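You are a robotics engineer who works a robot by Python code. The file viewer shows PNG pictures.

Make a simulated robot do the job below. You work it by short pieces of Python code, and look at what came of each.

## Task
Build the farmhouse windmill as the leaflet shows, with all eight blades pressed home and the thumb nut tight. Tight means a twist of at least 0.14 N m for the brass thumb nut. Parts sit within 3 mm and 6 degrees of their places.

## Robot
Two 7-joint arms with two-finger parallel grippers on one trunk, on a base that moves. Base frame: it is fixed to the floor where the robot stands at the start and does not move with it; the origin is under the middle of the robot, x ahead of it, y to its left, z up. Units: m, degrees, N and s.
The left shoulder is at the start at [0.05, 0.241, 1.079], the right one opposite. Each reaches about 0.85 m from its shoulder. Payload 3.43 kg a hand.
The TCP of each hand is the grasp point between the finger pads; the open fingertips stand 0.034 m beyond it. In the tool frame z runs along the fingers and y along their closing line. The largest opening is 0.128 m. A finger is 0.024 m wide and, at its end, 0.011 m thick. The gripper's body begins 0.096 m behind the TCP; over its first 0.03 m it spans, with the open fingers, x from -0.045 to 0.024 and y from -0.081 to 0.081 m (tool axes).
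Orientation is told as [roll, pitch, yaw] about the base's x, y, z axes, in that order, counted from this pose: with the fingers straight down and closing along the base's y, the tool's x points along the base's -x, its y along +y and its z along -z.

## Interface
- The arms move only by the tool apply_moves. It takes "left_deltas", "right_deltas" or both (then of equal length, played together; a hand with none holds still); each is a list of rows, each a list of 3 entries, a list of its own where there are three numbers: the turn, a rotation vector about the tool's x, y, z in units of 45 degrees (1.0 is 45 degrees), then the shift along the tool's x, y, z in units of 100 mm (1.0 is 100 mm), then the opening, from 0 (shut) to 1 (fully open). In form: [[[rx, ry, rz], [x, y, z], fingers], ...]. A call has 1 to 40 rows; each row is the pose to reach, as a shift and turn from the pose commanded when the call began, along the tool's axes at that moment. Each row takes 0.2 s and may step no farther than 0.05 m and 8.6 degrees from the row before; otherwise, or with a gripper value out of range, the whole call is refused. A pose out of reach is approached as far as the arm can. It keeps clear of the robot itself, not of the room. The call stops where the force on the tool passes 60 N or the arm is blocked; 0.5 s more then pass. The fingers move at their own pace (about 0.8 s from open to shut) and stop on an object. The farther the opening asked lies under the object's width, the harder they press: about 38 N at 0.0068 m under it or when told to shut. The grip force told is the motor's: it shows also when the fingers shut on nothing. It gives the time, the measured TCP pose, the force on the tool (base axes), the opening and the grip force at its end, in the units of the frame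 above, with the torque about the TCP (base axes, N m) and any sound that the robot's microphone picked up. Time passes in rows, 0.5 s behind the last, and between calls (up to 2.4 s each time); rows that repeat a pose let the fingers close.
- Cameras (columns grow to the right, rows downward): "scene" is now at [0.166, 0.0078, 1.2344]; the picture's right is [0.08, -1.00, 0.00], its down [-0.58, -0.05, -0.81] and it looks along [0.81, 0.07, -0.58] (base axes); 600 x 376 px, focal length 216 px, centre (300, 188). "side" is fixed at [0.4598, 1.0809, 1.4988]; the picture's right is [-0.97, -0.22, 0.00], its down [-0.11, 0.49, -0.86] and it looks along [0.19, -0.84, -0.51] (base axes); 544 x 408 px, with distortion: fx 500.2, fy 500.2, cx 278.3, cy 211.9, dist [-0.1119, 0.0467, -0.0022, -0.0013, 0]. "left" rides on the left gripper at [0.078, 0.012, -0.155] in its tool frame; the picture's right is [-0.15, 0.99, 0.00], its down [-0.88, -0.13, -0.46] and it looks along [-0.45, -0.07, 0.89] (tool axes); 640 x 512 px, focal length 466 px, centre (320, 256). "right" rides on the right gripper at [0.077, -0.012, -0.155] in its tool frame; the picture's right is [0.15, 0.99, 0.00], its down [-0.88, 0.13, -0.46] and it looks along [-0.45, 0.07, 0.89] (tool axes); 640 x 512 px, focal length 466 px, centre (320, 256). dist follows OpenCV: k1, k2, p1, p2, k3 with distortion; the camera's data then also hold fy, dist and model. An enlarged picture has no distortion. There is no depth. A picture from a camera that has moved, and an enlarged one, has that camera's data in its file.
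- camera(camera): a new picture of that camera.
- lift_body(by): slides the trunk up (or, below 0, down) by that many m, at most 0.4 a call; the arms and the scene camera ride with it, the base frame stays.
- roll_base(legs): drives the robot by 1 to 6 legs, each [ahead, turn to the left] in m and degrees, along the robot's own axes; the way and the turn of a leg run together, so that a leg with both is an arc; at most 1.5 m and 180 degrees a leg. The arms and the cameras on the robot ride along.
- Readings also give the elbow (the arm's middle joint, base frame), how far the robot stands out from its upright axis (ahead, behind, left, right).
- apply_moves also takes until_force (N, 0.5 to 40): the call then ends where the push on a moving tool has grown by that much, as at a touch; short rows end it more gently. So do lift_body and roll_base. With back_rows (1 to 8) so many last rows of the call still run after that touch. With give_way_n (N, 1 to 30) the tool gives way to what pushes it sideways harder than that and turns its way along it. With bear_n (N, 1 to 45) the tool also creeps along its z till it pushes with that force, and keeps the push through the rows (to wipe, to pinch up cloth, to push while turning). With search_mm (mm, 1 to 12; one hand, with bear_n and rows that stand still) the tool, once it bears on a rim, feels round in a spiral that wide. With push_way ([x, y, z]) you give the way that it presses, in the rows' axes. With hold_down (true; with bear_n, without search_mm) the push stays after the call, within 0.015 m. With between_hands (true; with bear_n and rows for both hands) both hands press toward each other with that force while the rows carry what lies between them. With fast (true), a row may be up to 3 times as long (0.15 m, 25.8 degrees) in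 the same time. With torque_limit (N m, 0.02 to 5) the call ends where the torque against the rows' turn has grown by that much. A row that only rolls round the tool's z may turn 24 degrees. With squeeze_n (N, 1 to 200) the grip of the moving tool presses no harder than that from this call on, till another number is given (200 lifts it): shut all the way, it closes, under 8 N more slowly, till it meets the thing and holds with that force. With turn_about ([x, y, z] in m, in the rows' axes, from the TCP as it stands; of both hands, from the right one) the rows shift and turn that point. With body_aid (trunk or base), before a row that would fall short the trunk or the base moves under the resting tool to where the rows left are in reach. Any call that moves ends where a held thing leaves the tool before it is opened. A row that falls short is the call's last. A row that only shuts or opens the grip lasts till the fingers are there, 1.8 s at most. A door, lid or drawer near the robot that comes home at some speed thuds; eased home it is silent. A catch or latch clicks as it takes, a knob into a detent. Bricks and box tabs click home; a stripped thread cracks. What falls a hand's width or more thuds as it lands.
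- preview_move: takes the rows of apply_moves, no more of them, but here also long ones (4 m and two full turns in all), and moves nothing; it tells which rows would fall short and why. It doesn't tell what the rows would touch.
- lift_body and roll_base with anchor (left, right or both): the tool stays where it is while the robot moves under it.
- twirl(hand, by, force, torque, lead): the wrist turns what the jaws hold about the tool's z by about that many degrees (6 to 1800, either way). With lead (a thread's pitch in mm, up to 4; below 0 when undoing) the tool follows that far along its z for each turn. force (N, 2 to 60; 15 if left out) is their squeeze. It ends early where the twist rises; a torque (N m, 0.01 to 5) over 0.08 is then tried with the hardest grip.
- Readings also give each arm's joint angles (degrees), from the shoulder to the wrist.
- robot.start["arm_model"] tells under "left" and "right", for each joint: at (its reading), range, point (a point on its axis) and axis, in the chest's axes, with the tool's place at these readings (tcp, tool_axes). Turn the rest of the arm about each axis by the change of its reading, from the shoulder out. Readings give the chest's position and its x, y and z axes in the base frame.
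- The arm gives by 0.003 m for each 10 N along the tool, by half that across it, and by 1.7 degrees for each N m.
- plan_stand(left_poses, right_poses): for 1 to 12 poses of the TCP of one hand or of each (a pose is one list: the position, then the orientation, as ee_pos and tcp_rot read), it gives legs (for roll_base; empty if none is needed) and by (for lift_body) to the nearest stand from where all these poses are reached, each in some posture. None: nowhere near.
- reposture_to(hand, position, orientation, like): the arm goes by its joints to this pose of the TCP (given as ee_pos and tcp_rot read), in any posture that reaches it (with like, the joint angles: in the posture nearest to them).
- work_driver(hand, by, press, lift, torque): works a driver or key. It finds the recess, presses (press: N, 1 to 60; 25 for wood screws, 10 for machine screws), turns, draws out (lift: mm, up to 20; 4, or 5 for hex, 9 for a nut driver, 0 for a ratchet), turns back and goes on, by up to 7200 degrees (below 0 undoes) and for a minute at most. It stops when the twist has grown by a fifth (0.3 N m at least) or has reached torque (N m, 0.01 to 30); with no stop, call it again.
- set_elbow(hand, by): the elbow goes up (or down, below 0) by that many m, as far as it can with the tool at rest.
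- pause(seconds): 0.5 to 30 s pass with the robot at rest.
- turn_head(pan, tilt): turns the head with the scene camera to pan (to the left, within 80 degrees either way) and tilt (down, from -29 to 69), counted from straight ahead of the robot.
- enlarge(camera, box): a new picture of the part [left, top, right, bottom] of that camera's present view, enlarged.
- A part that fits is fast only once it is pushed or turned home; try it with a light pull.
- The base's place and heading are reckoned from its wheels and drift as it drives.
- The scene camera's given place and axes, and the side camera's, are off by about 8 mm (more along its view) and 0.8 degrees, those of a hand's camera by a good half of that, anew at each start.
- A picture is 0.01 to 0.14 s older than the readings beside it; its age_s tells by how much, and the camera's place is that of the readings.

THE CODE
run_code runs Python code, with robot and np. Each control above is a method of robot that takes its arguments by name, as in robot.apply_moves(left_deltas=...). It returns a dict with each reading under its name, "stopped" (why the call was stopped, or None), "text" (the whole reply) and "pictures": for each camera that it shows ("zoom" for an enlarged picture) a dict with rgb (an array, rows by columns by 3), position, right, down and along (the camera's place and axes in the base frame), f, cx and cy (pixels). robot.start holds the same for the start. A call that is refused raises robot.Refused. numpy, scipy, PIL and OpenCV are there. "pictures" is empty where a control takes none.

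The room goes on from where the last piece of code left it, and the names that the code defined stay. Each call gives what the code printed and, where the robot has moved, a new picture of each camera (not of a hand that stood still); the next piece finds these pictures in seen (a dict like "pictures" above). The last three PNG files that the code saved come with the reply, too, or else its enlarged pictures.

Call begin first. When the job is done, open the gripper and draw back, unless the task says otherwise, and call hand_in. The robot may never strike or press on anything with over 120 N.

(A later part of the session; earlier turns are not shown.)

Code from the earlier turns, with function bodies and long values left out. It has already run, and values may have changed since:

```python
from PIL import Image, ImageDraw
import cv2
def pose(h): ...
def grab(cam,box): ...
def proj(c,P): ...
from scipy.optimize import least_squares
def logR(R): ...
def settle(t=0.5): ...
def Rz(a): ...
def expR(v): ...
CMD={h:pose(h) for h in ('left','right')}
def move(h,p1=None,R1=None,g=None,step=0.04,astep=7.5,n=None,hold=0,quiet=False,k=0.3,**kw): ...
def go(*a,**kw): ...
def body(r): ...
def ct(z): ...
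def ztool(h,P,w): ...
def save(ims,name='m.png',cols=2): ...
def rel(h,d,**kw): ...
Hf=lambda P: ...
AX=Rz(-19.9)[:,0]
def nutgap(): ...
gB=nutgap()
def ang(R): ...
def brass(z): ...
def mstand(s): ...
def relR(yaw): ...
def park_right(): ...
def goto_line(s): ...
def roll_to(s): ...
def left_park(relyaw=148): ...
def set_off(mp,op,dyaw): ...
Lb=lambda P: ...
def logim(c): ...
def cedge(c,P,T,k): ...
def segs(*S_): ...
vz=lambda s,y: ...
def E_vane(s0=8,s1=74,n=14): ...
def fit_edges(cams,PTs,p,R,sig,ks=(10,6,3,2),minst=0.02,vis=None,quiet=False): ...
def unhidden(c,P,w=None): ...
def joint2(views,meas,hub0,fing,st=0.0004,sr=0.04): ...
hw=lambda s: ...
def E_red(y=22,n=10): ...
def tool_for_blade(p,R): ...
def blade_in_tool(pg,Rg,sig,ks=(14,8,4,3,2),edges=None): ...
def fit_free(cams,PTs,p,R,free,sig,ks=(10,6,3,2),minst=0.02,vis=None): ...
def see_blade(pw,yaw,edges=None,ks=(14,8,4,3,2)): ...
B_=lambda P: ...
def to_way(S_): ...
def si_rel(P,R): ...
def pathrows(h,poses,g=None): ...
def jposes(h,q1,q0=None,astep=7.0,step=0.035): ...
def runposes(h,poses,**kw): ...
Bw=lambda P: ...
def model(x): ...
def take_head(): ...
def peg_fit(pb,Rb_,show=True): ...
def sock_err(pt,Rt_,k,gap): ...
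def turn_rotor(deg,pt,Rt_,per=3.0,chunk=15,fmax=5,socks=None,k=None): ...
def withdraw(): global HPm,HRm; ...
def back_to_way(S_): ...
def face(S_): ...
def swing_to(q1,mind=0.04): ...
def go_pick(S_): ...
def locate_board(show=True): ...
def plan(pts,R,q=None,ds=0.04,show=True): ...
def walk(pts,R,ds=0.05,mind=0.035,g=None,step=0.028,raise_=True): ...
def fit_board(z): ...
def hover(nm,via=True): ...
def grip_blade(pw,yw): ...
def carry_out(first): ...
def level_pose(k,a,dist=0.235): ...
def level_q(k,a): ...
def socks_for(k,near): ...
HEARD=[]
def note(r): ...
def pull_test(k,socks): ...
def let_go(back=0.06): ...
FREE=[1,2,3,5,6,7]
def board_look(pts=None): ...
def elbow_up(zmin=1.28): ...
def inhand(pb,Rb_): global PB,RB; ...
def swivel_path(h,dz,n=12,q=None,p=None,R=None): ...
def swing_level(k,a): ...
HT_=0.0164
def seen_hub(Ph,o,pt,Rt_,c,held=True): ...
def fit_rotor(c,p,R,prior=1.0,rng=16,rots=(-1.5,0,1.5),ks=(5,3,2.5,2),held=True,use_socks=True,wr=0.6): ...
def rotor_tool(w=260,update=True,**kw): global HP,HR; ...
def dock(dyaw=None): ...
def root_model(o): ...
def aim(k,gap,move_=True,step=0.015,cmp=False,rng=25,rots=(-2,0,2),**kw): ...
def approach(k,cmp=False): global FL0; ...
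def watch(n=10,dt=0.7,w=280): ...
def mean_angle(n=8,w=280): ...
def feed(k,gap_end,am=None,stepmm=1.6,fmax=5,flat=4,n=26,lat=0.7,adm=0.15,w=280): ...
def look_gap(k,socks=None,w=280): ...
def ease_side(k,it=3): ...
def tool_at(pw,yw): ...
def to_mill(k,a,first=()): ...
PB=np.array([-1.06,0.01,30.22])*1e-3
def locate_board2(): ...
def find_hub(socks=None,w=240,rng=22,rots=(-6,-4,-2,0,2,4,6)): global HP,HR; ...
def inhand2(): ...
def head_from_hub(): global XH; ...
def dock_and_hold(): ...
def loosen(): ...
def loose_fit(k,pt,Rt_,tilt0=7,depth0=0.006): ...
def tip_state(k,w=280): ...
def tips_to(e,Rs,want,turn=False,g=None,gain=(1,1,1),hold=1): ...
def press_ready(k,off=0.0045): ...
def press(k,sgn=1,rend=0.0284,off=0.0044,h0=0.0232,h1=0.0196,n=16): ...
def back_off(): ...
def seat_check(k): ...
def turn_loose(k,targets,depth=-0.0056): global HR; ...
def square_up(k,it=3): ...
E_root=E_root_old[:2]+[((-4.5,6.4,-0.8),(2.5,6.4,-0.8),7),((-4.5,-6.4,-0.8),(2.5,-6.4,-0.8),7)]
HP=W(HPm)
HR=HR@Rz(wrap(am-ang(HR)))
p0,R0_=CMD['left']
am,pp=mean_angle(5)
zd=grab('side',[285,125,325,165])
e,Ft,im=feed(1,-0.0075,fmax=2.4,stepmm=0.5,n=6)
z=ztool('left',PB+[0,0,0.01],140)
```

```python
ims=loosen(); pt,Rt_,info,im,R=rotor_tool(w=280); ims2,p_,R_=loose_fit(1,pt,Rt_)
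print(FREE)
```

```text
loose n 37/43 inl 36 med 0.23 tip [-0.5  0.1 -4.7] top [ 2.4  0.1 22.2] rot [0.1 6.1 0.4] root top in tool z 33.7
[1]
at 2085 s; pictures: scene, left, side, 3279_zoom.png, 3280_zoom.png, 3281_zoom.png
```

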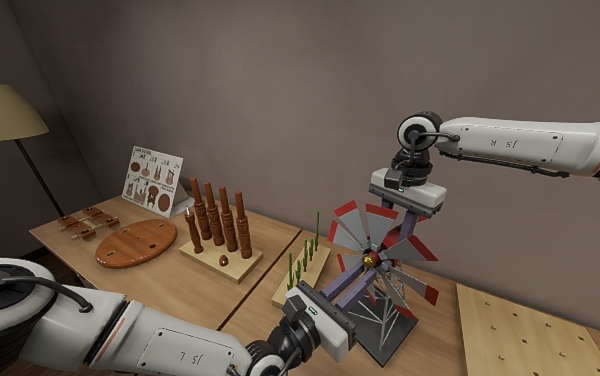

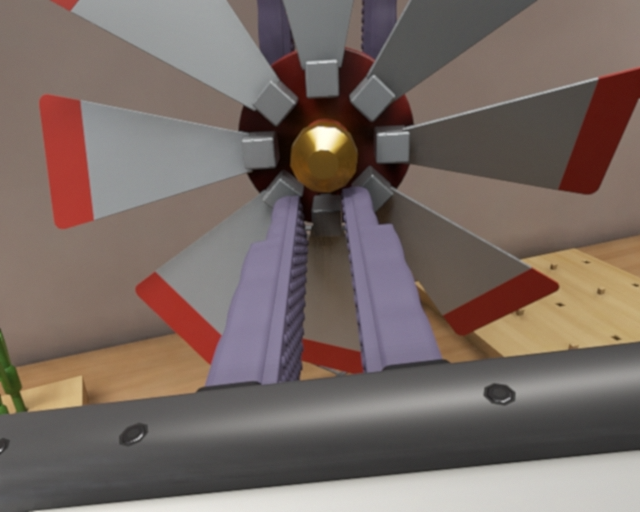

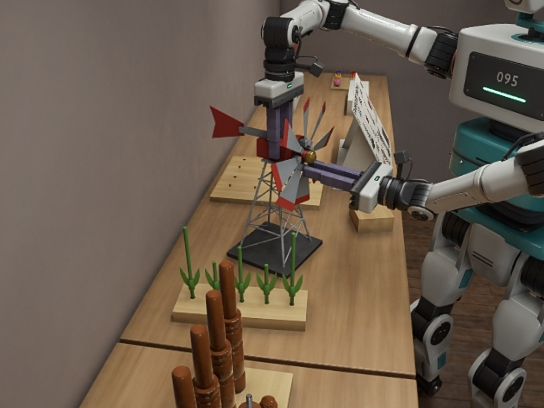

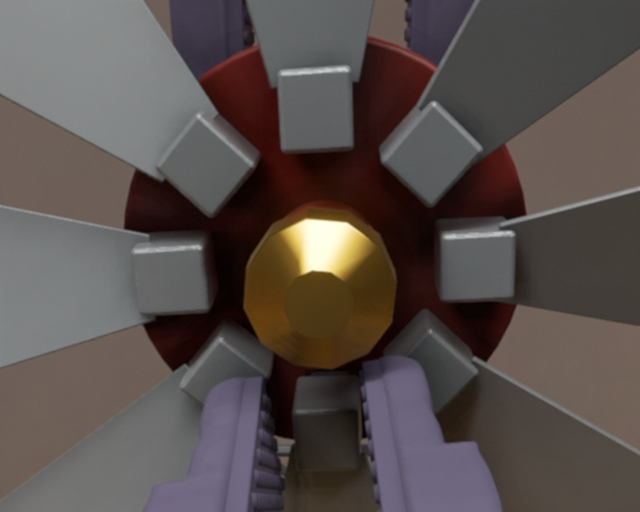

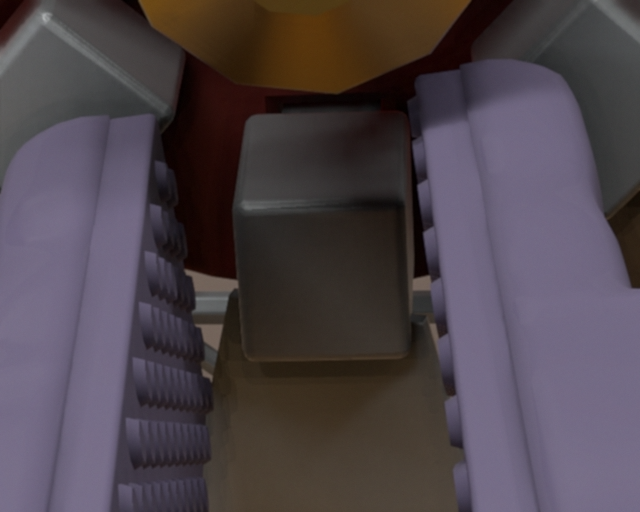

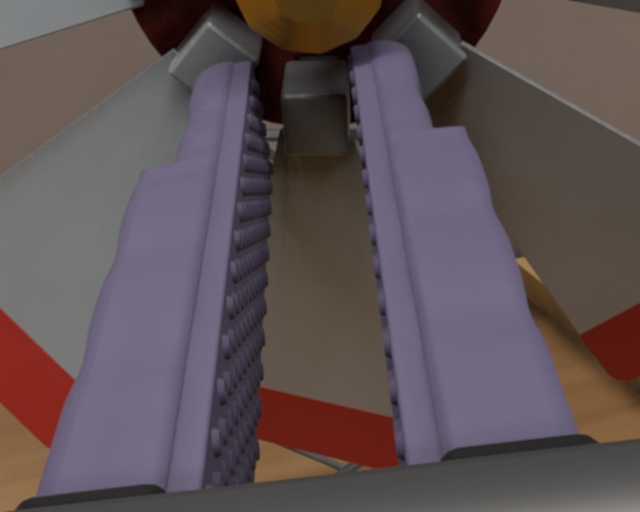

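```python
HEARD.clear(); e,Fs,Rs,im=press_ready(1,off=0.004)
print(e)
```

```text
tips r,t,h [28.6 -1.3 21.9] rot [-2.1 -0.3  5.7] ang 136.6 F r,t,out [-0.6 -0.6 -0.2] R ax -1.4  s3/14 r152/165 rms 0.38
  tips r,t,h [27.2 -1.7 26.9] rot [-2.  -0.3  5.7] ang 136.5 F r,t,out [-1.1 -0.2 -0.4] R ax -0.5  s4/9 r153/163 rms 0.38
  tips r,t,h [33.1  0.2 26.8] rot [-0.1  0.6 -0.2] ang 136.6 F r,t,out [-1.1  0.1 -0.6] R ax -1.1  s0/7 r152/165 rms 0.39
  tips r,t,h [32.2 -0.  24.5] rot [-0.2 -0.2  0.1] ang 136.5 F r,t,out [-1.6 -0.7  0.1] R ax -0.9  s0/2 r156/173 rms 0.39
[ 0.0322 -0.      0.0245]
at 2091 s; pictures: scene, left, side, 3287_zoom.png, 3291_zoom.png, 3294_zoom.png
```

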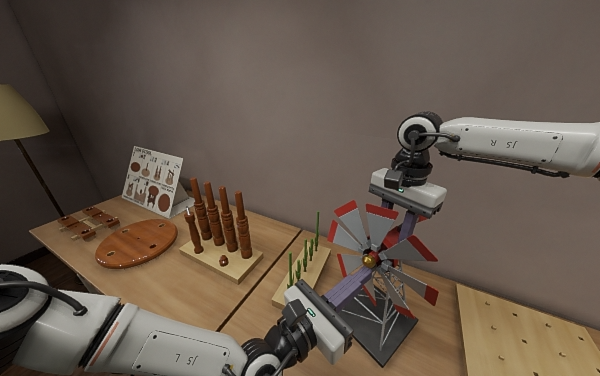

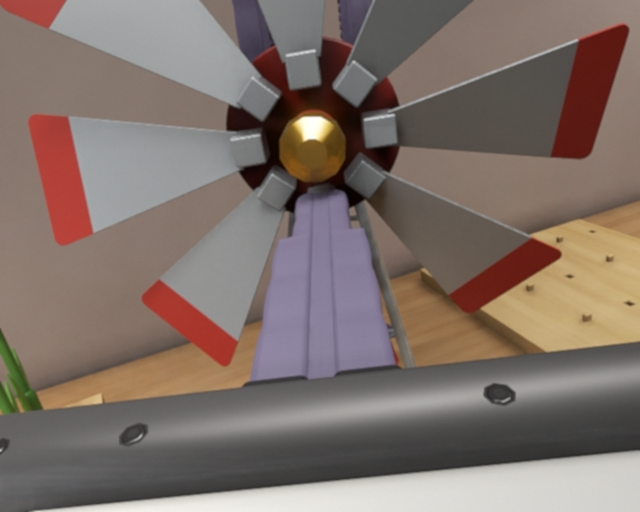

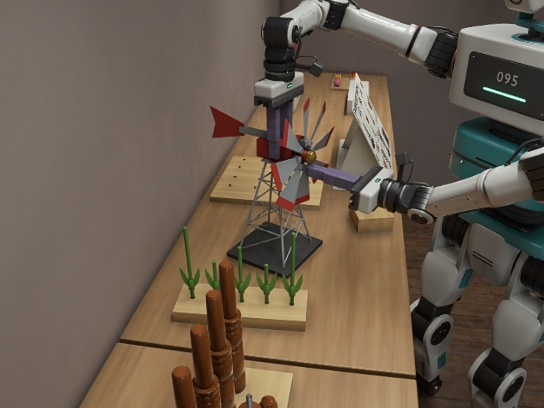

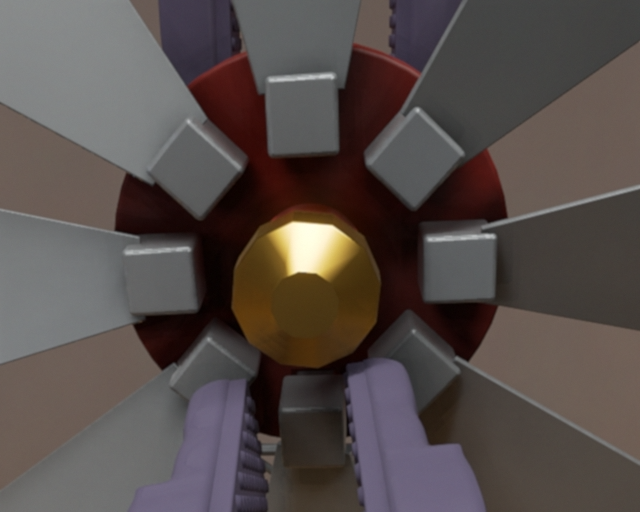

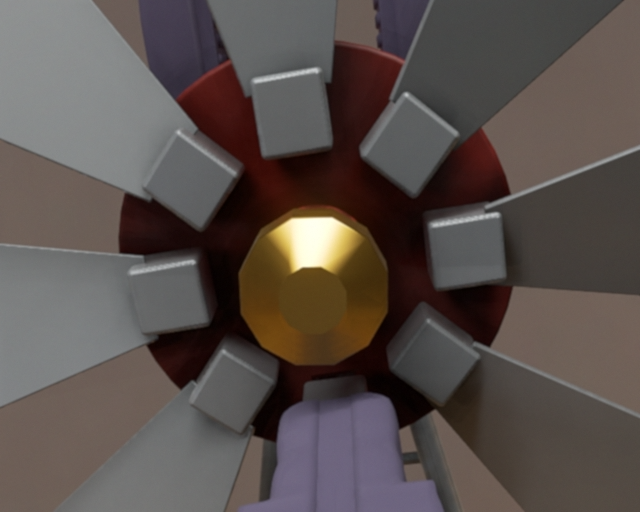

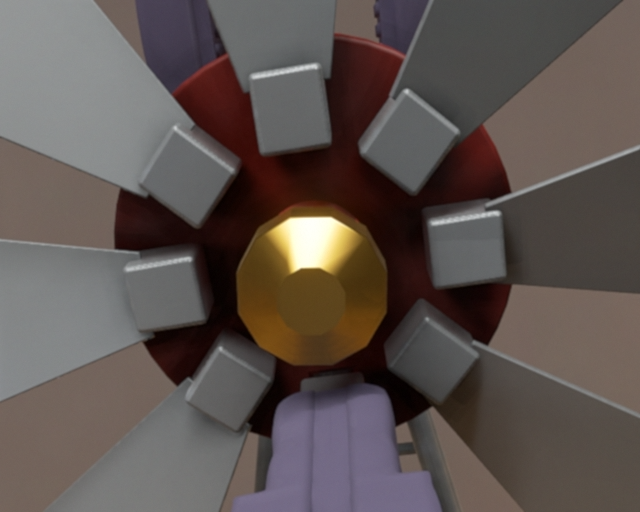

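```python
e,Fs,Rs=press(1,off=0.004)
print(HEARD)
```

```text
tips r,t,h [32.2  0.1 24.6] rot [-0.1 -0.2  0.1] ang 136.5 F r,t,out [-0.3 -1.   0.3] R ax -0.6  s0/4 r157/173 rms 0.40
  tips r,t,h [32.9  0.2 23.5] rot [-0.2 -0.2  0.1] ang 136.5 F r,t,out [-0.8 -0.9 -1.1] R ax -1.1  s0/6 r154/173 rms 0.40
  tips r,t,h [31.6  0.3 22.4] rot [-0.2 -0.1  0.1] ang 136.6 F r,t,out [-0.3 -0.2 -0.8] R ax -0.2  s0/0 r157/173 rms 0.39
  tips r,t,h [31.2  0.8 21.7] rot [-0.1 -0.3  1. ] ang 135.7 F r,t,out [-0.9 -0.3 -1. ] R ax -1.9  s0/0 r158/173 rms 0.40
  tips r,t,h [28.9 -0.1 20.8] rot [-0.1 -0.3  1.4] ang 135.3 F r,t,out [-1.1  0.3 -0.2] R ax -0.8  s0/0 r172/180 rms 0.42
  tips r,t,h [28.6 -0.  20.3] rot [-0.2 -0.3  0.2] ang 136.4 F r,t,out [-1.3  0.4 -0.7] R ax -0.9  s0/0 r171/182 rms 0.41
  tips r,t,h [28.6 -0.1 19.8] rot [-0.2 -0.2  1. ] ang 135.6 F r,t,out [-0.4 -0.8 -0.1] R ax -0.8  s0/0 r170/181 rms 0.40
  tips r,t,h [29.   0.1 19.3] rot [-0.3 -0.3  1.5] ang 135.2 F r,t,out [-0.4  0.1  0.2] R ax -1.0  s0/0 r170/182 rms 0.40
  tips r,t,h [28.6  0.1 17.5] rot [-0.3 -0.3  2.2] ang 134.4 F r,t,out [-0.8 -0.5 -0.7] R ax -2.6  s0/0 r169/180 rms 0.42
  tips r,t,h [27.9  0.2 16.9] rot [-0.3 -0.4  1.8] ang 134.8 F r,t,out [-1.1 -0.7  1.2] R ax -1.4  s0/0 r170/181 rms 0.42
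  | heard: snap
  tips r,t,h [27.5  0.3 16.7] rot [-0.3 -0.6  1.9] ang 134.7 F r,t,out [-1.8 -0.9  1.4] R ax -0.9  s0/0 r170/182 rms 0.40
  tips r,t,h [27.5  0.3 16.6] rot [-0.3 -0.9  1.9] ang 134.7 F r,t,out [-1.  -0.   5.6] R ax -0.6  s0/0 r168/182 rms 0.41
['heard: snap']
['heard: snap']
at 2104 s; pictures: scene, left, side, m.png
```

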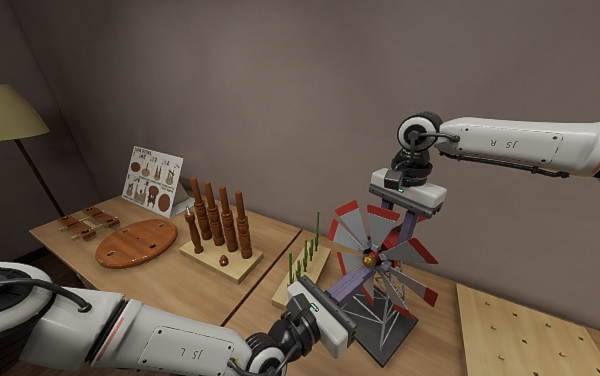

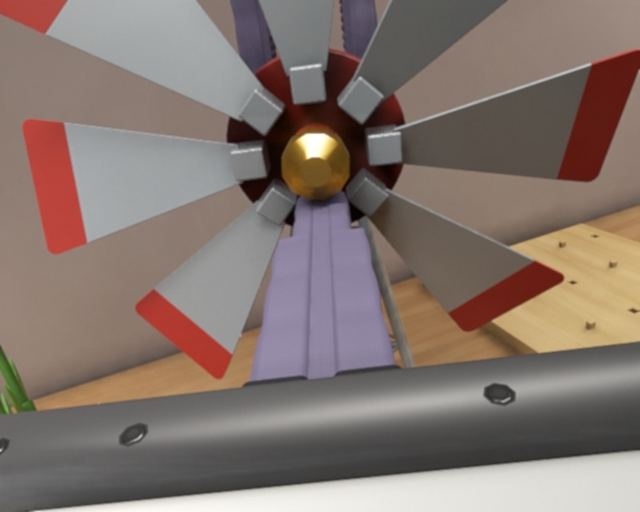

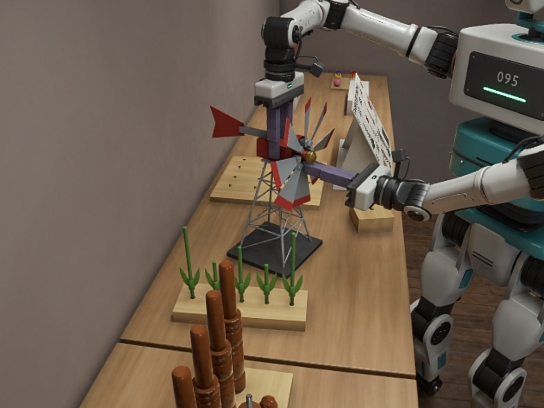

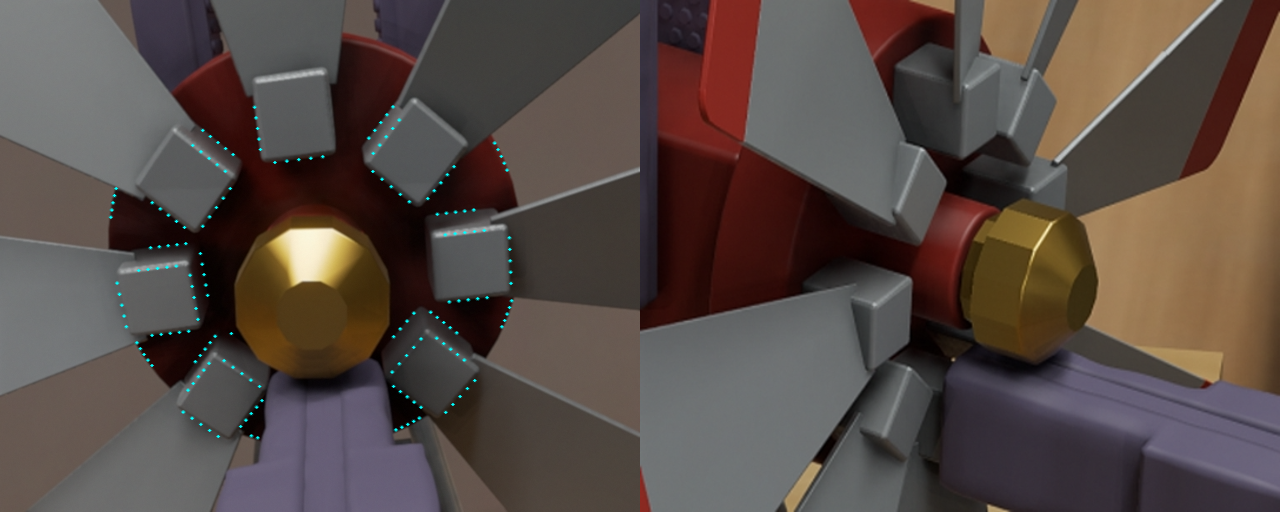

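```python
back_off(); FREE.remove(1); seat_check(1)
import inspect
```

```text
score 0.089 s0/0 r182/198 rms 0.46 [-65.   -1.  -17.9] ang 134.3
   blade 1 n 88/88 inl 86 med 0.32 offset [-0.7  0.2  1.4] rot [-1.  -0.9 -0.5]
at 2108 s; pictures: scene, left, side, m.png
```

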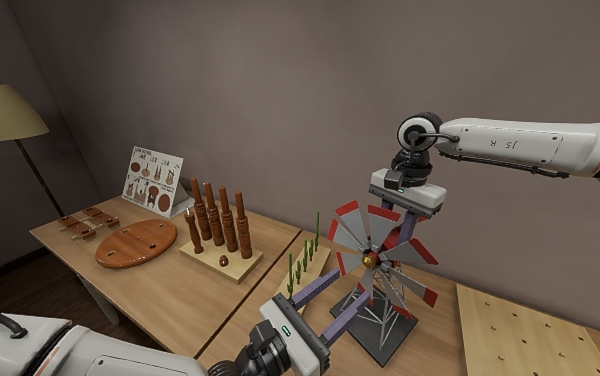

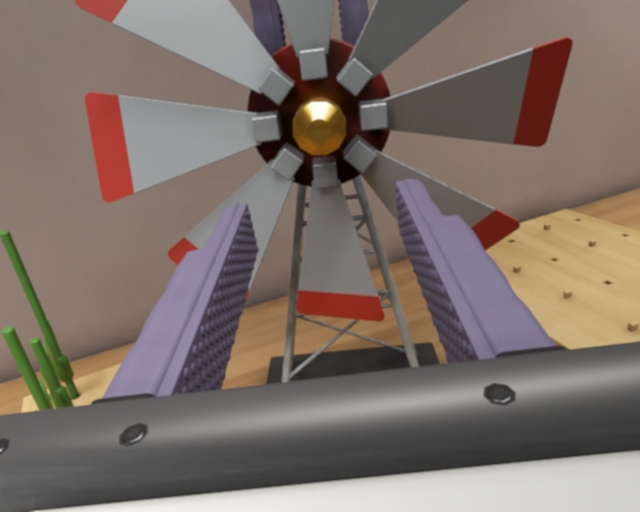

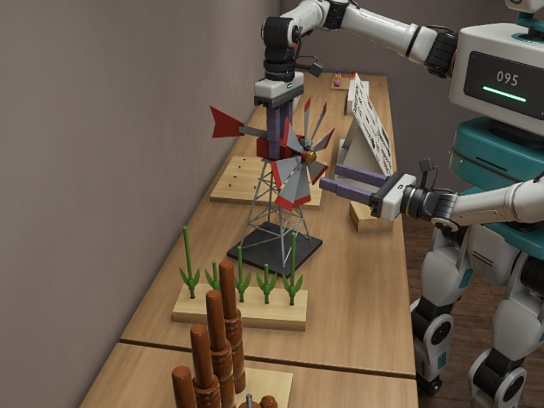

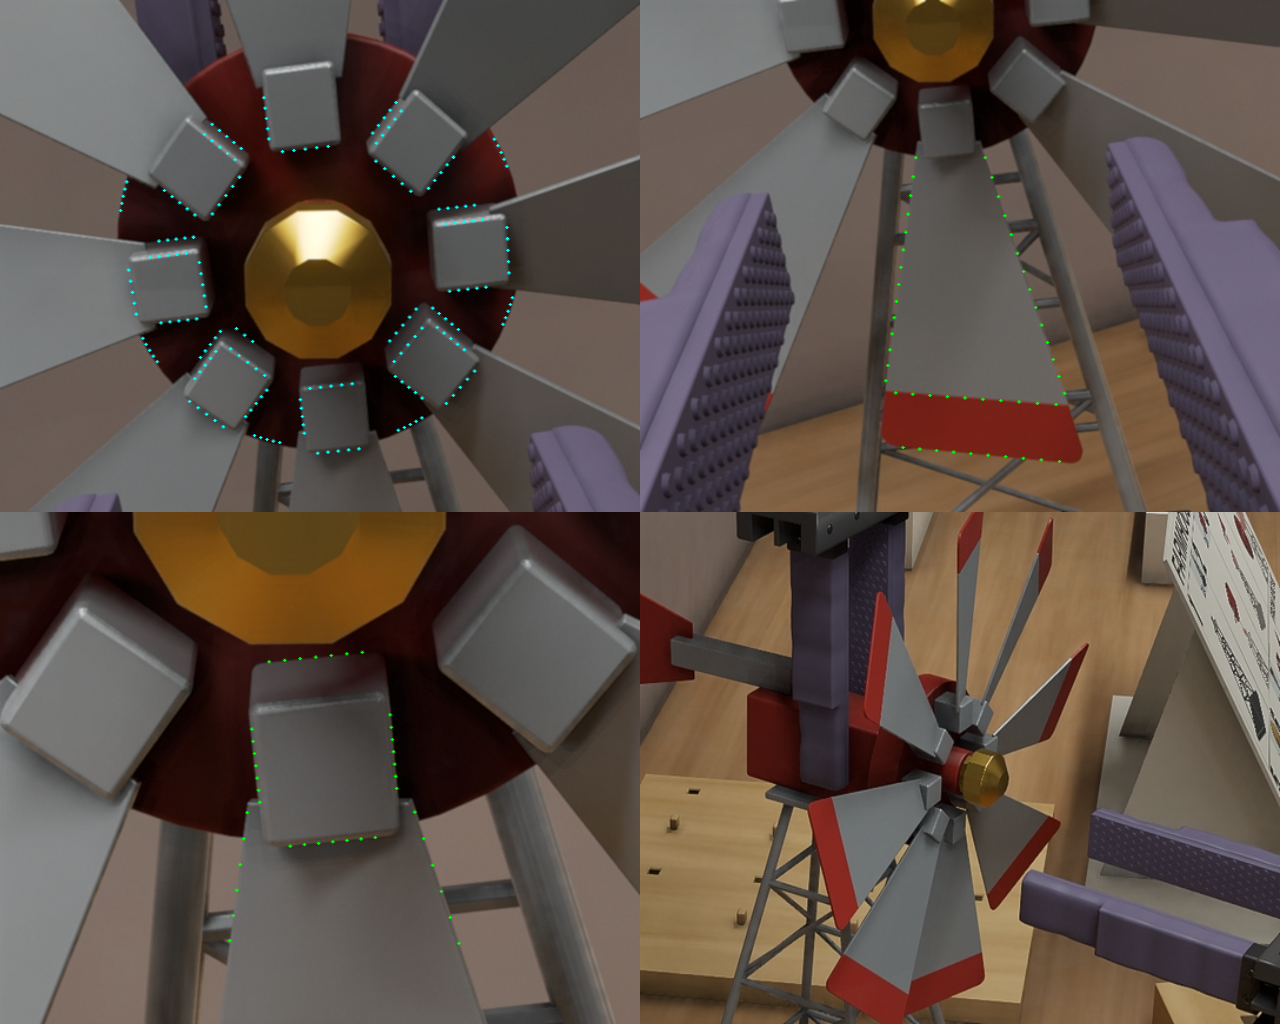

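```python
pt,Rt_,info,im,R=rotor_tool(w=230,held=False); print(info, Hf(HP), ang(HR))
outs=[]
for k in range(8):
    try:
        Rs=Rt_@Rz(45*k); p0=pt+Rs@[0.029,0,HT_]; z1=ztool('left',p0+Rs@[0.035,0,-0.003],280); z2=ztool('left',p0,107)
        p,R_,info,ims=fit_free([ct(z1),ct(z2)],[segs(*E_vane(),*E_red()),segs(*E_root,*E_vane(5,18,6))],p0,Rs,[0,1,2,3,4,5],[.001,.001,.002,2,3,3],ks=(14,8,4,3,2),vis=unhidden)
        print('   blade',k,info,'offset',(Rs.T@(p-p0)*1e3).round(1),'rot',np.degrees(logR(Rs.T@R_)).round(1))
    except Exception as ex:
        print(k,'fail',ex)
zd=grab('side',[285,135,325,175]); zs=grab('scene',[345,235,395,285])
save([cv2.resize(zd['rgb'],(640,640)),cv2.resize(zs['rgb'],(640,640))])
```

```text
score 0.095 s0/0 r168/179 rms 0.45 [-64.9  -1.  -17.9] 134.34661031623793
   blade 0 n 67/88 inl 67 med 0.28 offset [-0.  -0.2 -3. ] rot [ 2.2 -2.6  2.8]
   blade 1 n 88/88 inl 86 med 0.30 offset [-0.7  0.1  1.3] rot [-1.1 -0.7 -0.6]
   blade 2 n 66/88 inl 66 med 0.27 offset [-0.1 -0.1 -0.3] rot [ 0.6 -0.2  0. ]
   blade 3 n 88/88 inl 85 med 0.29 offset [-0.  0. -0.] rot [ 0.2  0.3 -0.5]
   blade 4 n 55/88 inl 55 med 0.21 offset [0.3 0.6 3.8] rot [-1.   3.5  0.1]
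   blade 5 n 49/88 inl 49 med 0.26 offset [ 0.5 -0.2  3.5] rot [ 0.6  5.7 -0.1]
   blade 6 n 63/88 inl 62 med 0.51 offset [-0.8 -0.  -1.4] rot [ 1.9 -0.9 -1.1]
   blade 7 n 88/88 inl 88 med 0.32 offset [-0.2 -0.1 -0.6] rot [ 0.7 -0.7  0.1]
at 2108 s; pictures: m.png
```

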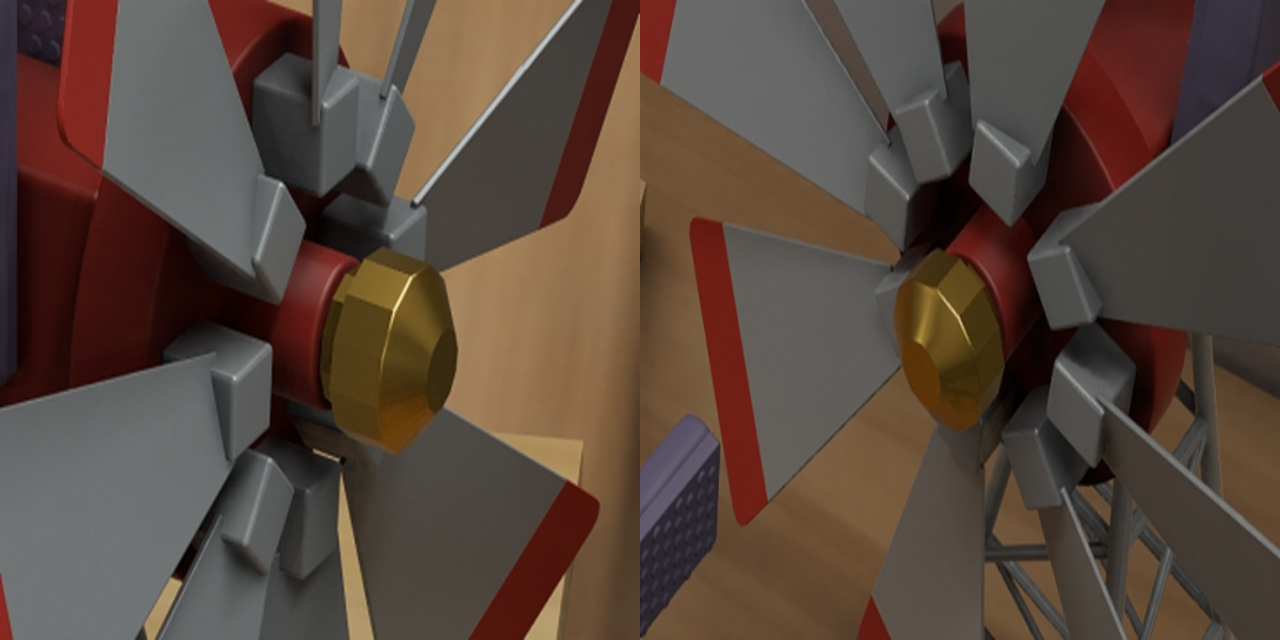

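```python
print(E_root, HT_, HP, HR, AX)
zd=grab('side',[290,142,322,174]); print({k:(v if k!='rgb' else v.shape) for k,v in zd.items()})
```

```text
[((6.9, -4, -0.4), (6.9, 4, -0.4), 7), ((-7, -4.5, -14.8), (-7, 4.5, -14.8), 7), ((-4.5, 6.4, -0.8), (2.5, 6.4, -0.8), 7), ((-4.5, -6.4, -0.8), (2.5, -6.4, -0.8), 7)] 0.0164 [0.6262 0.0998 1.0473] [[ 0.2524 -0.1952 -0.9477]
 [ 0.6693 -0.6721  0.3167]
 [-0.6988 -0.7143 -0.0389]] [ 0.9477 -0.3193 -0.    ]
{'position': array([0.4598, 1.0809, 1.4988]), 'right': array([-0.9745, -0.2243,  0.    ]), 'down': array([-0.1139,  0.4948, -0.8615]), 'along': array([ 0.1933, -0.8395, -0.5078]), 'f': 6382.2, 'cx': -82.3, 'cy': 893.3, 'age_s': 0.077, 'rgb': (410, 544, 3)}
at 2108 s; pictures: 3361_zoom.png
```

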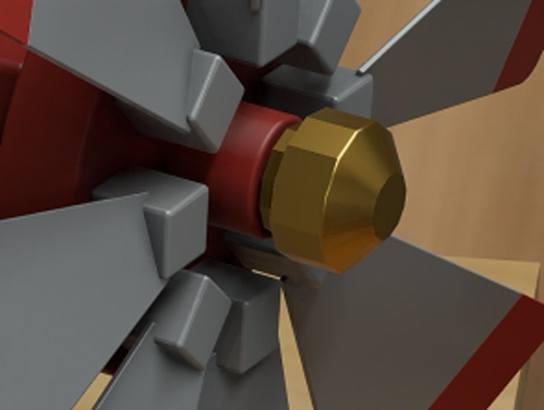

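```python
zd=grab('side',[282,138,326,176]); zs=grab('scene',[350,240,390,278])
sq=np.array([[6.7,6.2,0],[6.7,-6.2,0],[-6.7,-6.2,0],[-6.7,6.2,0]])*1e-3
def tops(P0,R0):
    return [P0+((sq+[0.029,0,HT_])@Rz(45*k).T)@R0.T for k in range(8)]
def over(z,P0,R0,sh=(0,0),s=2):
    im=cv2.resize(z['rgb'],None,fx=s,fy=s,interpolation=cv2.INTER_CUBIC).copy()
    im=np.clip(im.astype(float)*1.5,0,255).astype(np.uint8)
    for k,T in enumerate(tops(P0,R0)):
        uv=(proj(z,T)+sh)*s
        for u in uv: cv2.circle(im,tuple(np.round(u).astype(int)),2,(0,255,255),-1)
        cv2.putText(im,str(k),tuple(np.round(uv.mean(0)).astype(int)),0,0.5,(0,255,0),1)
    return im
print(zd['rgb'].shape,zs['rgb'].shape)
a=over(zd,HP,HR); b=over(zs,HP,HR)
Image.fromarray(a).save('a.png'); Image.fromarray(b).save('b.png')
print([proj(zd,T).mean(0).round(0) for T in tops(HP,HR)]); print([proj(zs,T).mean(0).round(0) for T in tops(HP,HR)])
```

```text
(410, 544, 3) (376, 600, 3)
[array([297., 373.]), array([342., 374.]), array([392., 300.]), array([419., 195.]), array([408., 117.]), array([363., 112.]), array([311., 186.]), array([283., 296.])]
[array([169., 153.]), array([239., 234.]), array([324., 265.]), array([374., 223.]), array([353., 128.]), array([274.,  43.]), array([189.,  20.]), array([148.,  67.])]
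at 2108 s; pictures: a.png, b.png
```

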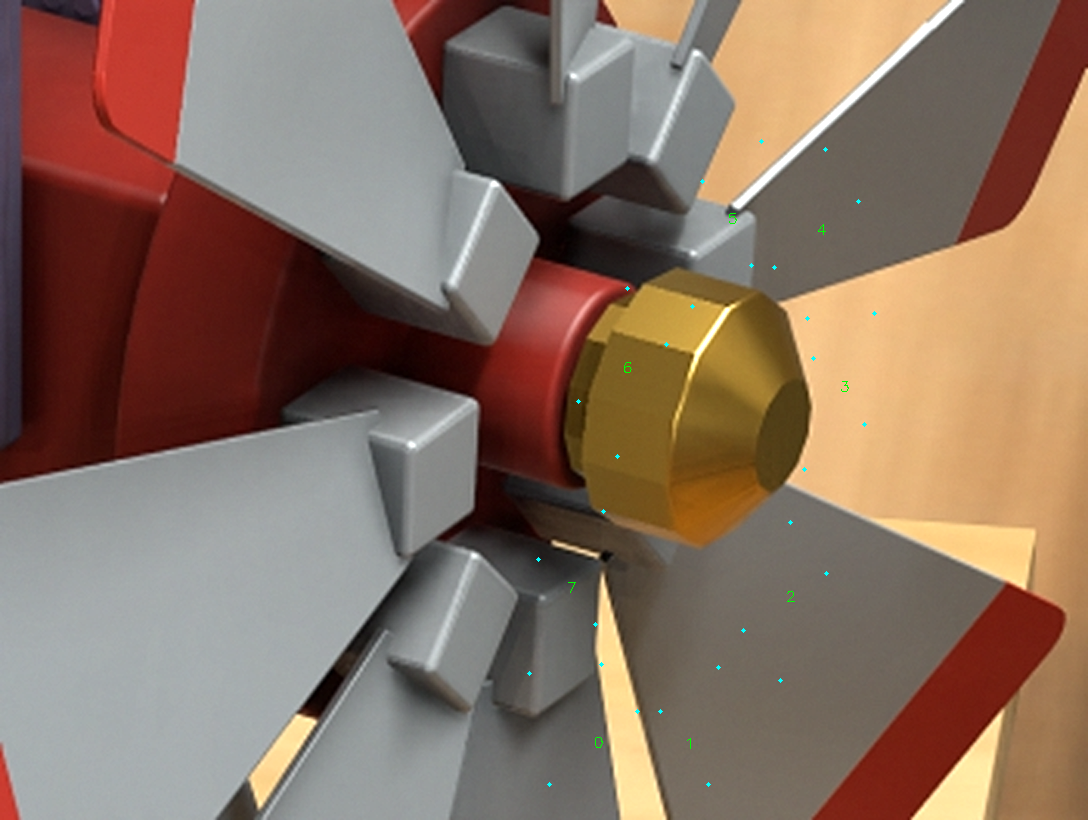

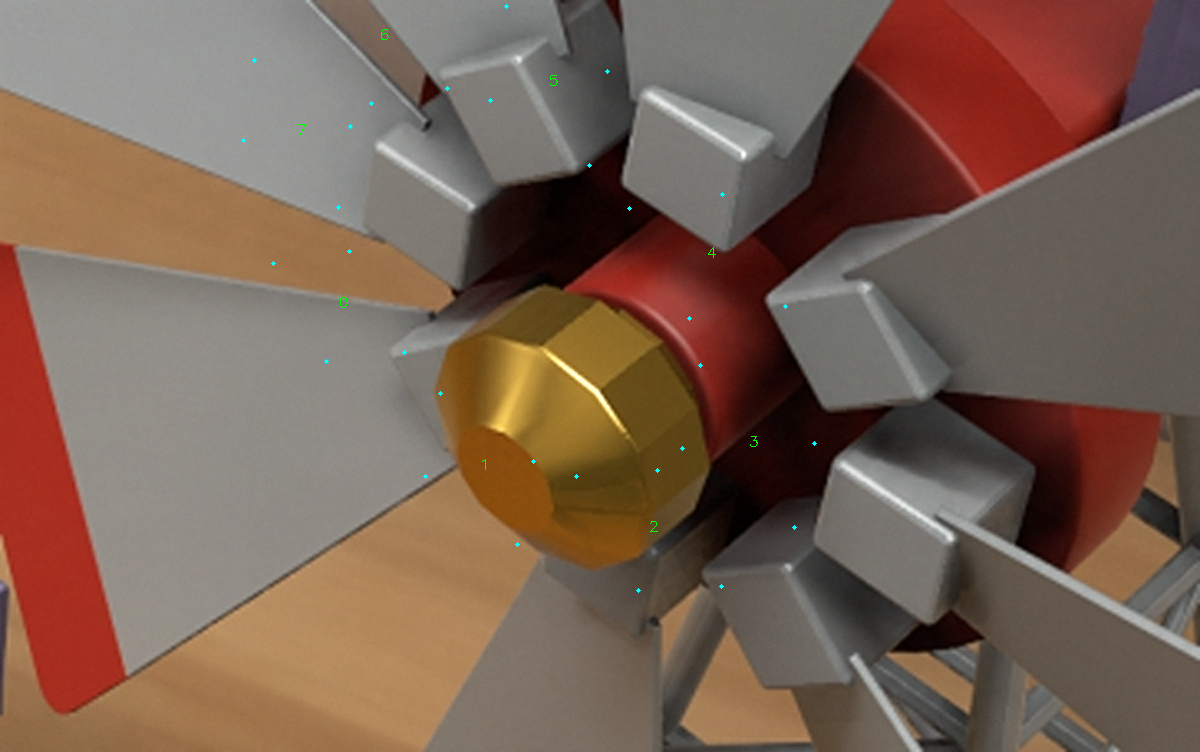

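```python
obsS={7:[(408,447),(477,403),(472,512),(404,555)],6:[(497,182),(538,238),(490,342),(448,290)],5:[(571,78),(632,42),(629,158),(567,198)],4:[(697,52),(735,103),(686,210),(650,160)],3:[(690,255),(753,213)],0:[(472,553),(516,597),(469,710),(430,667)],1:[(538,598),(604,560),(595,672),(532,714)]}
obsH={6:[(380,146),(470,208),(459,290),(364,225)],5:[(442,76),(520,60),(577,168),(498,184)],4:[(647,93),(745,155),(724,248),(624,183)],3:[(769,299),(864,287),(924,398),(828,408)],2:[(838,463),(951,537),(930,620),(816,545)],1:[(704,578),(790,569),(848,683),(763,686)]}
def lev(z,obs,sh):
    T=tops(HP,HR); L=[]
    for k,U in obs.items():
        uv=proj(z,T[k])*2+sh
        for u in U: L.append((k,int(np.argmin(np.linalg.norm(uv-u,axis=1))),np.array(u)/2))
    def r(x):
        P0=HP+x[:3]; R0=HR@expR(x[3:6]); out=[]
        for k,j,u in L:
            q=(sq[j]*x[14]+[0.029,0,HT_+x[6+k]])@Rz(45*k).T
            out.append(proj(z,(P0+R0@q)[None])[0]-u)
        return np.r_[np.ravel(out),x[6:14]*300,x[:3]*20]
    s=least_squares(r,np.r_[np.zeros(14),1],x_scale=[1e-3]*3+[.01]*3+[1e-3]*8+[.05])
    print('rms',np.sqrt(np.mean(s.fun[:2*len(L)]**2)).round(2),'dh mm',{k:round(s.x[6+k]*1e3,2) for k in sorted(obs)},'rot',np.degrees(s.x[3:6]).round(1),'shift',(s.x[:3]*1e3).round(1))
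lev(zd,obsS,np.array([-128,-112]))
T=tops(HP,HR); print(np.mean(obsH[4],0)-proj(zs,T[4]).mean(0)*2, np.mean(obsH[3],0)-proj(zs,T[3]).mean(0)*2)
lev(zs,obsH,np.mean(obsH[3],0)-proj(zs,T[3]).mean(0)*2)
```

```text
rms 87.04 dh mm {0: np.float64(-0.02), 1: np.float64(-0.26), 3: np.float64(-0.49), 4: np.float64(-0.24), 5: np.float64(0.16), 6: np.float64(0.36), 7: np.float64(0.37)} rot [  3.6 -37.4   4.8] shift [22.9  1.7 -2.1]
[-21.0892 -86.7988] [ 98.6784 -97.8675]
rms 96.58 dh mm {1: np.float64(-6.46), 2: np.float64(-6.06), 3: np.float64(-2.18), 4: np.float64(2.68), 5: np.float64(6.24), 6: np.float64(5.58)} rot [-26.9  66.1 -96.9] shift [-233.4  -60.8  122.5]
at 2108 s; pictures: none, as the robot has not moved
```

```python
obsH2={k+1:v for k,v in obsH.items()}
def lev(z,obs,sh):
    T_=tops(HP,HR); L_=[]
    for k,U in obs.items():
        uv=proj(z,T_[k])*2+sh
        for u in U: L_.append((k,int(np.argmin(np.linalg.norm(uv-u,axis=1))),np.array(u)/2))
    U_=np.array([l[2] for l in L_])
    def r(x):
        P0=HP+x[:3]; R0=HR@expR(x[3:6])
        Q=np.array([(sq[j]*x[14]+[0.029,0,HT_+x[6+k]])@Rz(45*k).T for k,j,u in L_])
        return np.r_[np.ravel(proj(z,P0+Q@R0.T)-U_),x[6:14]*600,x[:3]*20]
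    s=least_squares(r,np.r_[np.zeros(14),1],x_scale=[1e-3]*3+[.01]*3+[1e-3]*8+[.05])
    print('rms',np.sqrt(np.mean(s.fun[:2*len(L_)]**2)).round(2),'dh mm',{k:float(round(s.x[6+k]*1e3,2)) for k in sorted(obs)},'rot',np.degrees(s.x[3:6]).round(1),'shift',(s.x[:3]*1e3).round(1))
lev(zd,obsS,np.array([-128,-112]))
lev(zs,obsH2,np.array([135,88]))
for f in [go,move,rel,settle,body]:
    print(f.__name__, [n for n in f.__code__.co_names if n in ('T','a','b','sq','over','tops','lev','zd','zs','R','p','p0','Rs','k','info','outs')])
```

```text
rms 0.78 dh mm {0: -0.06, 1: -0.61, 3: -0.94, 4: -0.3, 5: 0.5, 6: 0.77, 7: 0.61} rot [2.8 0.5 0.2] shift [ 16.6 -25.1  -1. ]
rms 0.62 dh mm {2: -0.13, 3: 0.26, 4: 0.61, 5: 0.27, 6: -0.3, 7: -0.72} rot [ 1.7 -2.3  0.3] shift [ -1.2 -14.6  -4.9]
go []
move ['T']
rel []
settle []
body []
at 2108 s; pictures: none, as the robot has not moved
```

```python
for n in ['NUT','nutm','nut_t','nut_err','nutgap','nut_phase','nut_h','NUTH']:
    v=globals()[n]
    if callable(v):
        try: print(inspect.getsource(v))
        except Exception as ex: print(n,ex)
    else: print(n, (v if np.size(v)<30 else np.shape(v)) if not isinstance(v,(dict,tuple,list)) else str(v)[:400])
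zs_=[n for n,v in globals().items() if isinstance(v,dict) and 'rgb' in v]
print([(n,globals()[n]['rgb'].shape,round(globals()[n].get('f',0))) for n in zs_])
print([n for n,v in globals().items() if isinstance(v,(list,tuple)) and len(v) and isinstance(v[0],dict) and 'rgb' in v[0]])
```

```text
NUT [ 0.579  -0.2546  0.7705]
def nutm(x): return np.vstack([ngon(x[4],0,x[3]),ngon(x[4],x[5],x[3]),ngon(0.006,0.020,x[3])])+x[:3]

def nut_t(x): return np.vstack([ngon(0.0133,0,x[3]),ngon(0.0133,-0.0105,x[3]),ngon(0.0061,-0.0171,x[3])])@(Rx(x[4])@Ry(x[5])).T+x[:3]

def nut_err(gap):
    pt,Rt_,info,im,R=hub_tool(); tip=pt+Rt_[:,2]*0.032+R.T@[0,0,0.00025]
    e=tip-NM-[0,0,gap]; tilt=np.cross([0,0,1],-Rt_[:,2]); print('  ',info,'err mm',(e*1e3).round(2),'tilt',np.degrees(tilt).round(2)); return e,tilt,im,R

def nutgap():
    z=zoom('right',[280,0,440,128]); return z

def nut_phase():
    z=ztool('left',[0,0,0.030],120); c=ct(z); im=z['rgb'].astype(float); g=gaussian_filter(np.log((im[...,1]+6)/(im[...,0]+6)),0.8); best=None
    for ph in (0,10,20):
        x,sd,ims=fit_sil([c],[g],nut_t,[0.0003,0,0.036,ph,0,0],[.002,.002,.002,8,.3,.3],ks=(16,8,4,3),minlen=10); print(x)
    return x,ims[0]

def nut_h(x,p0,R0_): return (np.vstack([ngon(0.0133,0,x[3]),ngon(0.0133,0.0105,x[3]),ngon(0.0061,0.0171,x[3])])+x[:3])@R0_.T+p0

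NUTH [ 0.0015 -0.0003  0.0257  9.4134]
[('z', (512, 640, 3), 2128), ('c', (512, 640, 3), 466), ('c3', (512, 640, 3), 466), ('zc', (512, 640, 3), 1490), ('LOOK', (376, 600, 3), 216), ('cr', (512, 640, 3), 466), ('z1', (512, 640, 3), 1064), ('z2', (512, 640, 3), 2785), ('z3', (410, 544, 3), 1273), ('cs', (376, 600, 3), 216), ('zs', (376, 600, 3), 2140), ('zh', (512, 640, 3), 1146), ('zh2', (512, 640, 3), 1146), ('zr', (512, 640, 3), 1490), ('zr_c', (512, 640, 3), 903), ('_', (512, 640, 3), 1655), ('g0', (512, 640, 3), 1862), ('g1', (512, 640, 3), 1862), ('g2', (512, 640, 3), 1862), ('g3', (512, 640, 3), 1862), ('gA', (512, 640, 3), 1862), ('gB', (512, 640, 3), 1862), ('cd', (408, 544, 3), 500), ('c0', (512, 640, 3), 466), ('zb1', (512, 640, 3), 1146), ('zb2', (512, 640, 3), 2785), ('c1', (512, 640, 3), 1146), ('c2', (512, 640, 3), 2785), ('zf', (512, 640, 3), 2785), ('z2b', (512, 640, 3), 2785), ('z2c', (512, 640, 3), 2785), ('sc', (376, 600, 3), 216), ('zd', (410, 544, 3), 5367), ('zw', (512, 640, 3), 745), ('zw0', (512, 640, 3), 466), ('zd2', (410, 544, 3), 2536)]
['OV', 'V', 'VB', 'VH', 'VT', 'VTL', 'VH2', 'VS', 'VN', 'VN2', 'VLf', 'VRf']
at 2108 s; pictures: none, as the robot has not moved
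```

```python
ims_=[]
for n in ['g0','gA','gB','zw','zd2','zf']:
    v=globals()[n]; im_=cv2.resize(v['rgb'],(480,384)).copy(); cv2.putText(im_,n,(10,30),0,1,(0,255,0),2); ims_.append(im_)
save(ims_,cols=3)
```

```text
at 2108 s; pictures: m.png
```

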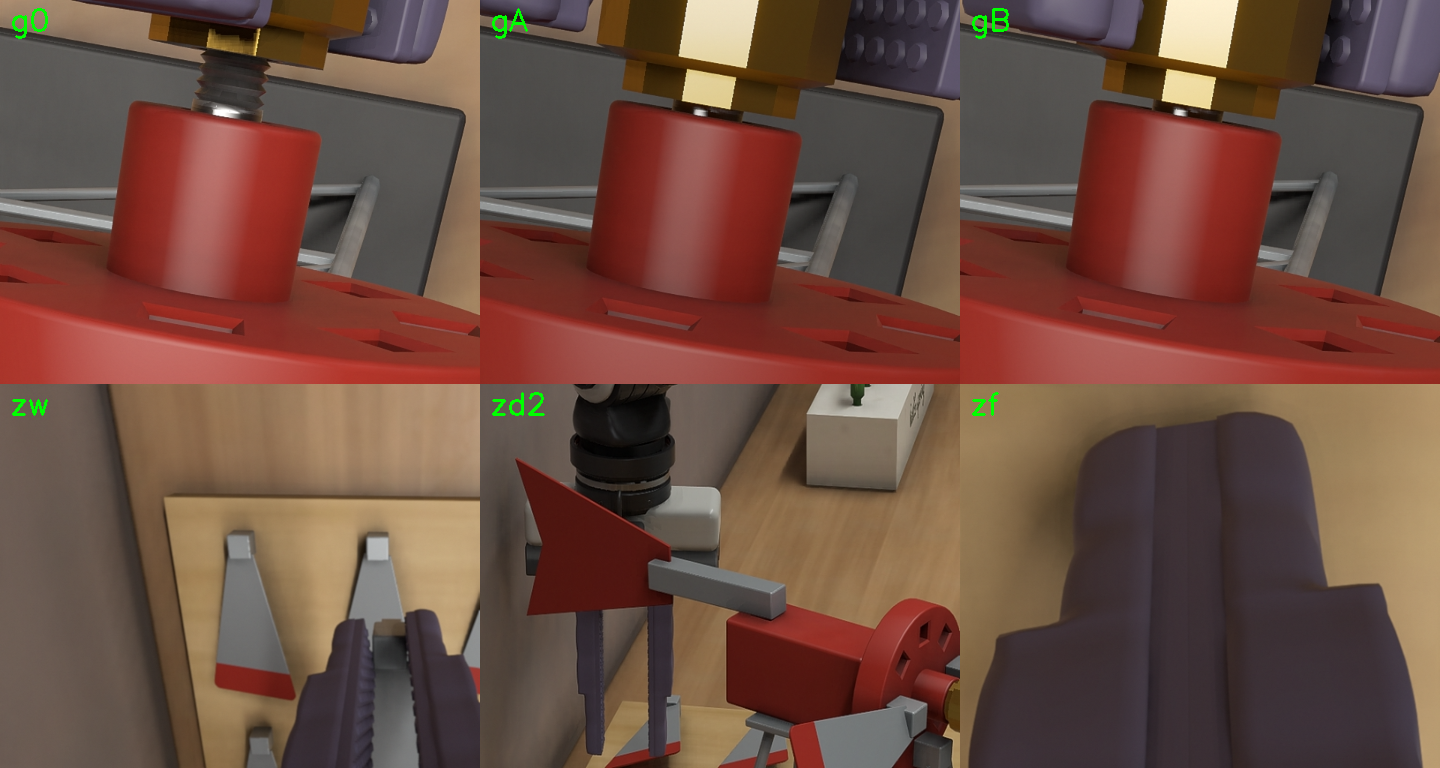

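```python
gN=nutgap(); full=robot.camera(camera='right')['pictures']['right']
print(gB['position'],gN['position'],gB['along'],gN['along'])
save([gB['rgb'],gN['rgb'],full['rgb']],cols=2)
```

```text
[0.61   0.082  1.2234] [0.6001 0.0949 1.2241] [ 0.448  -0.0853 -0.89  ] [ 0.4451 -0.0766 -0.8922]
at 2108 s; pictures: m.png
```

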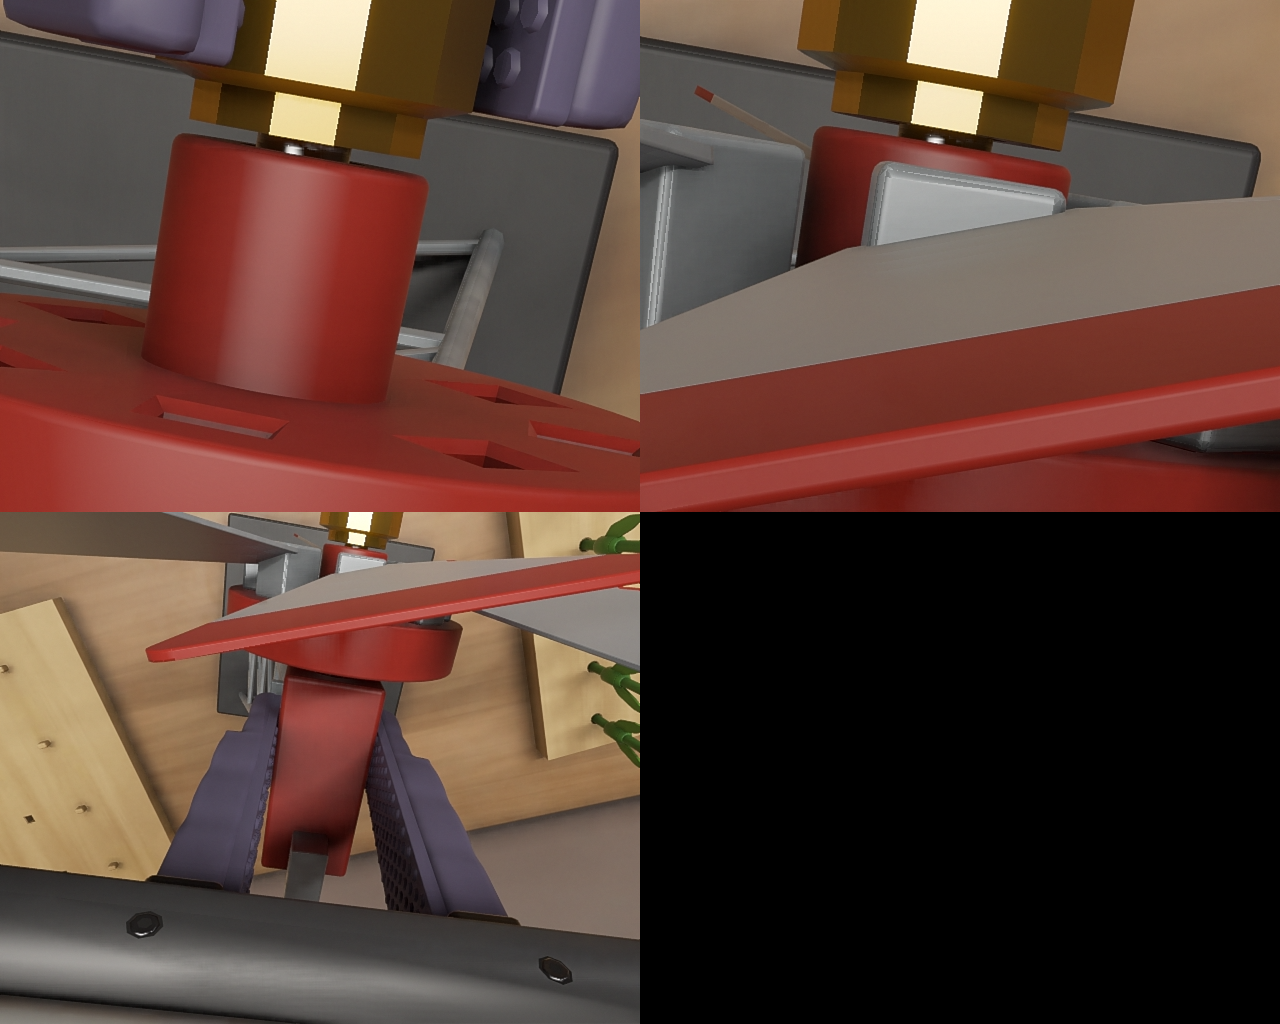

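```python
before=grab('side',[200,90,370,290])
withdraw(); r=settle(1.5)
after=grab('side',[200,90,370,290])
save([before['rgb'],after['rgb']])
print(pose('left')[0],pose('right')[0])
```

```text
[0.4649 0.1543 1.0125] [ 0.6051 -0.0637  1.1891]
at 2119 s; pictures: scene, right, left, side, m.png
```

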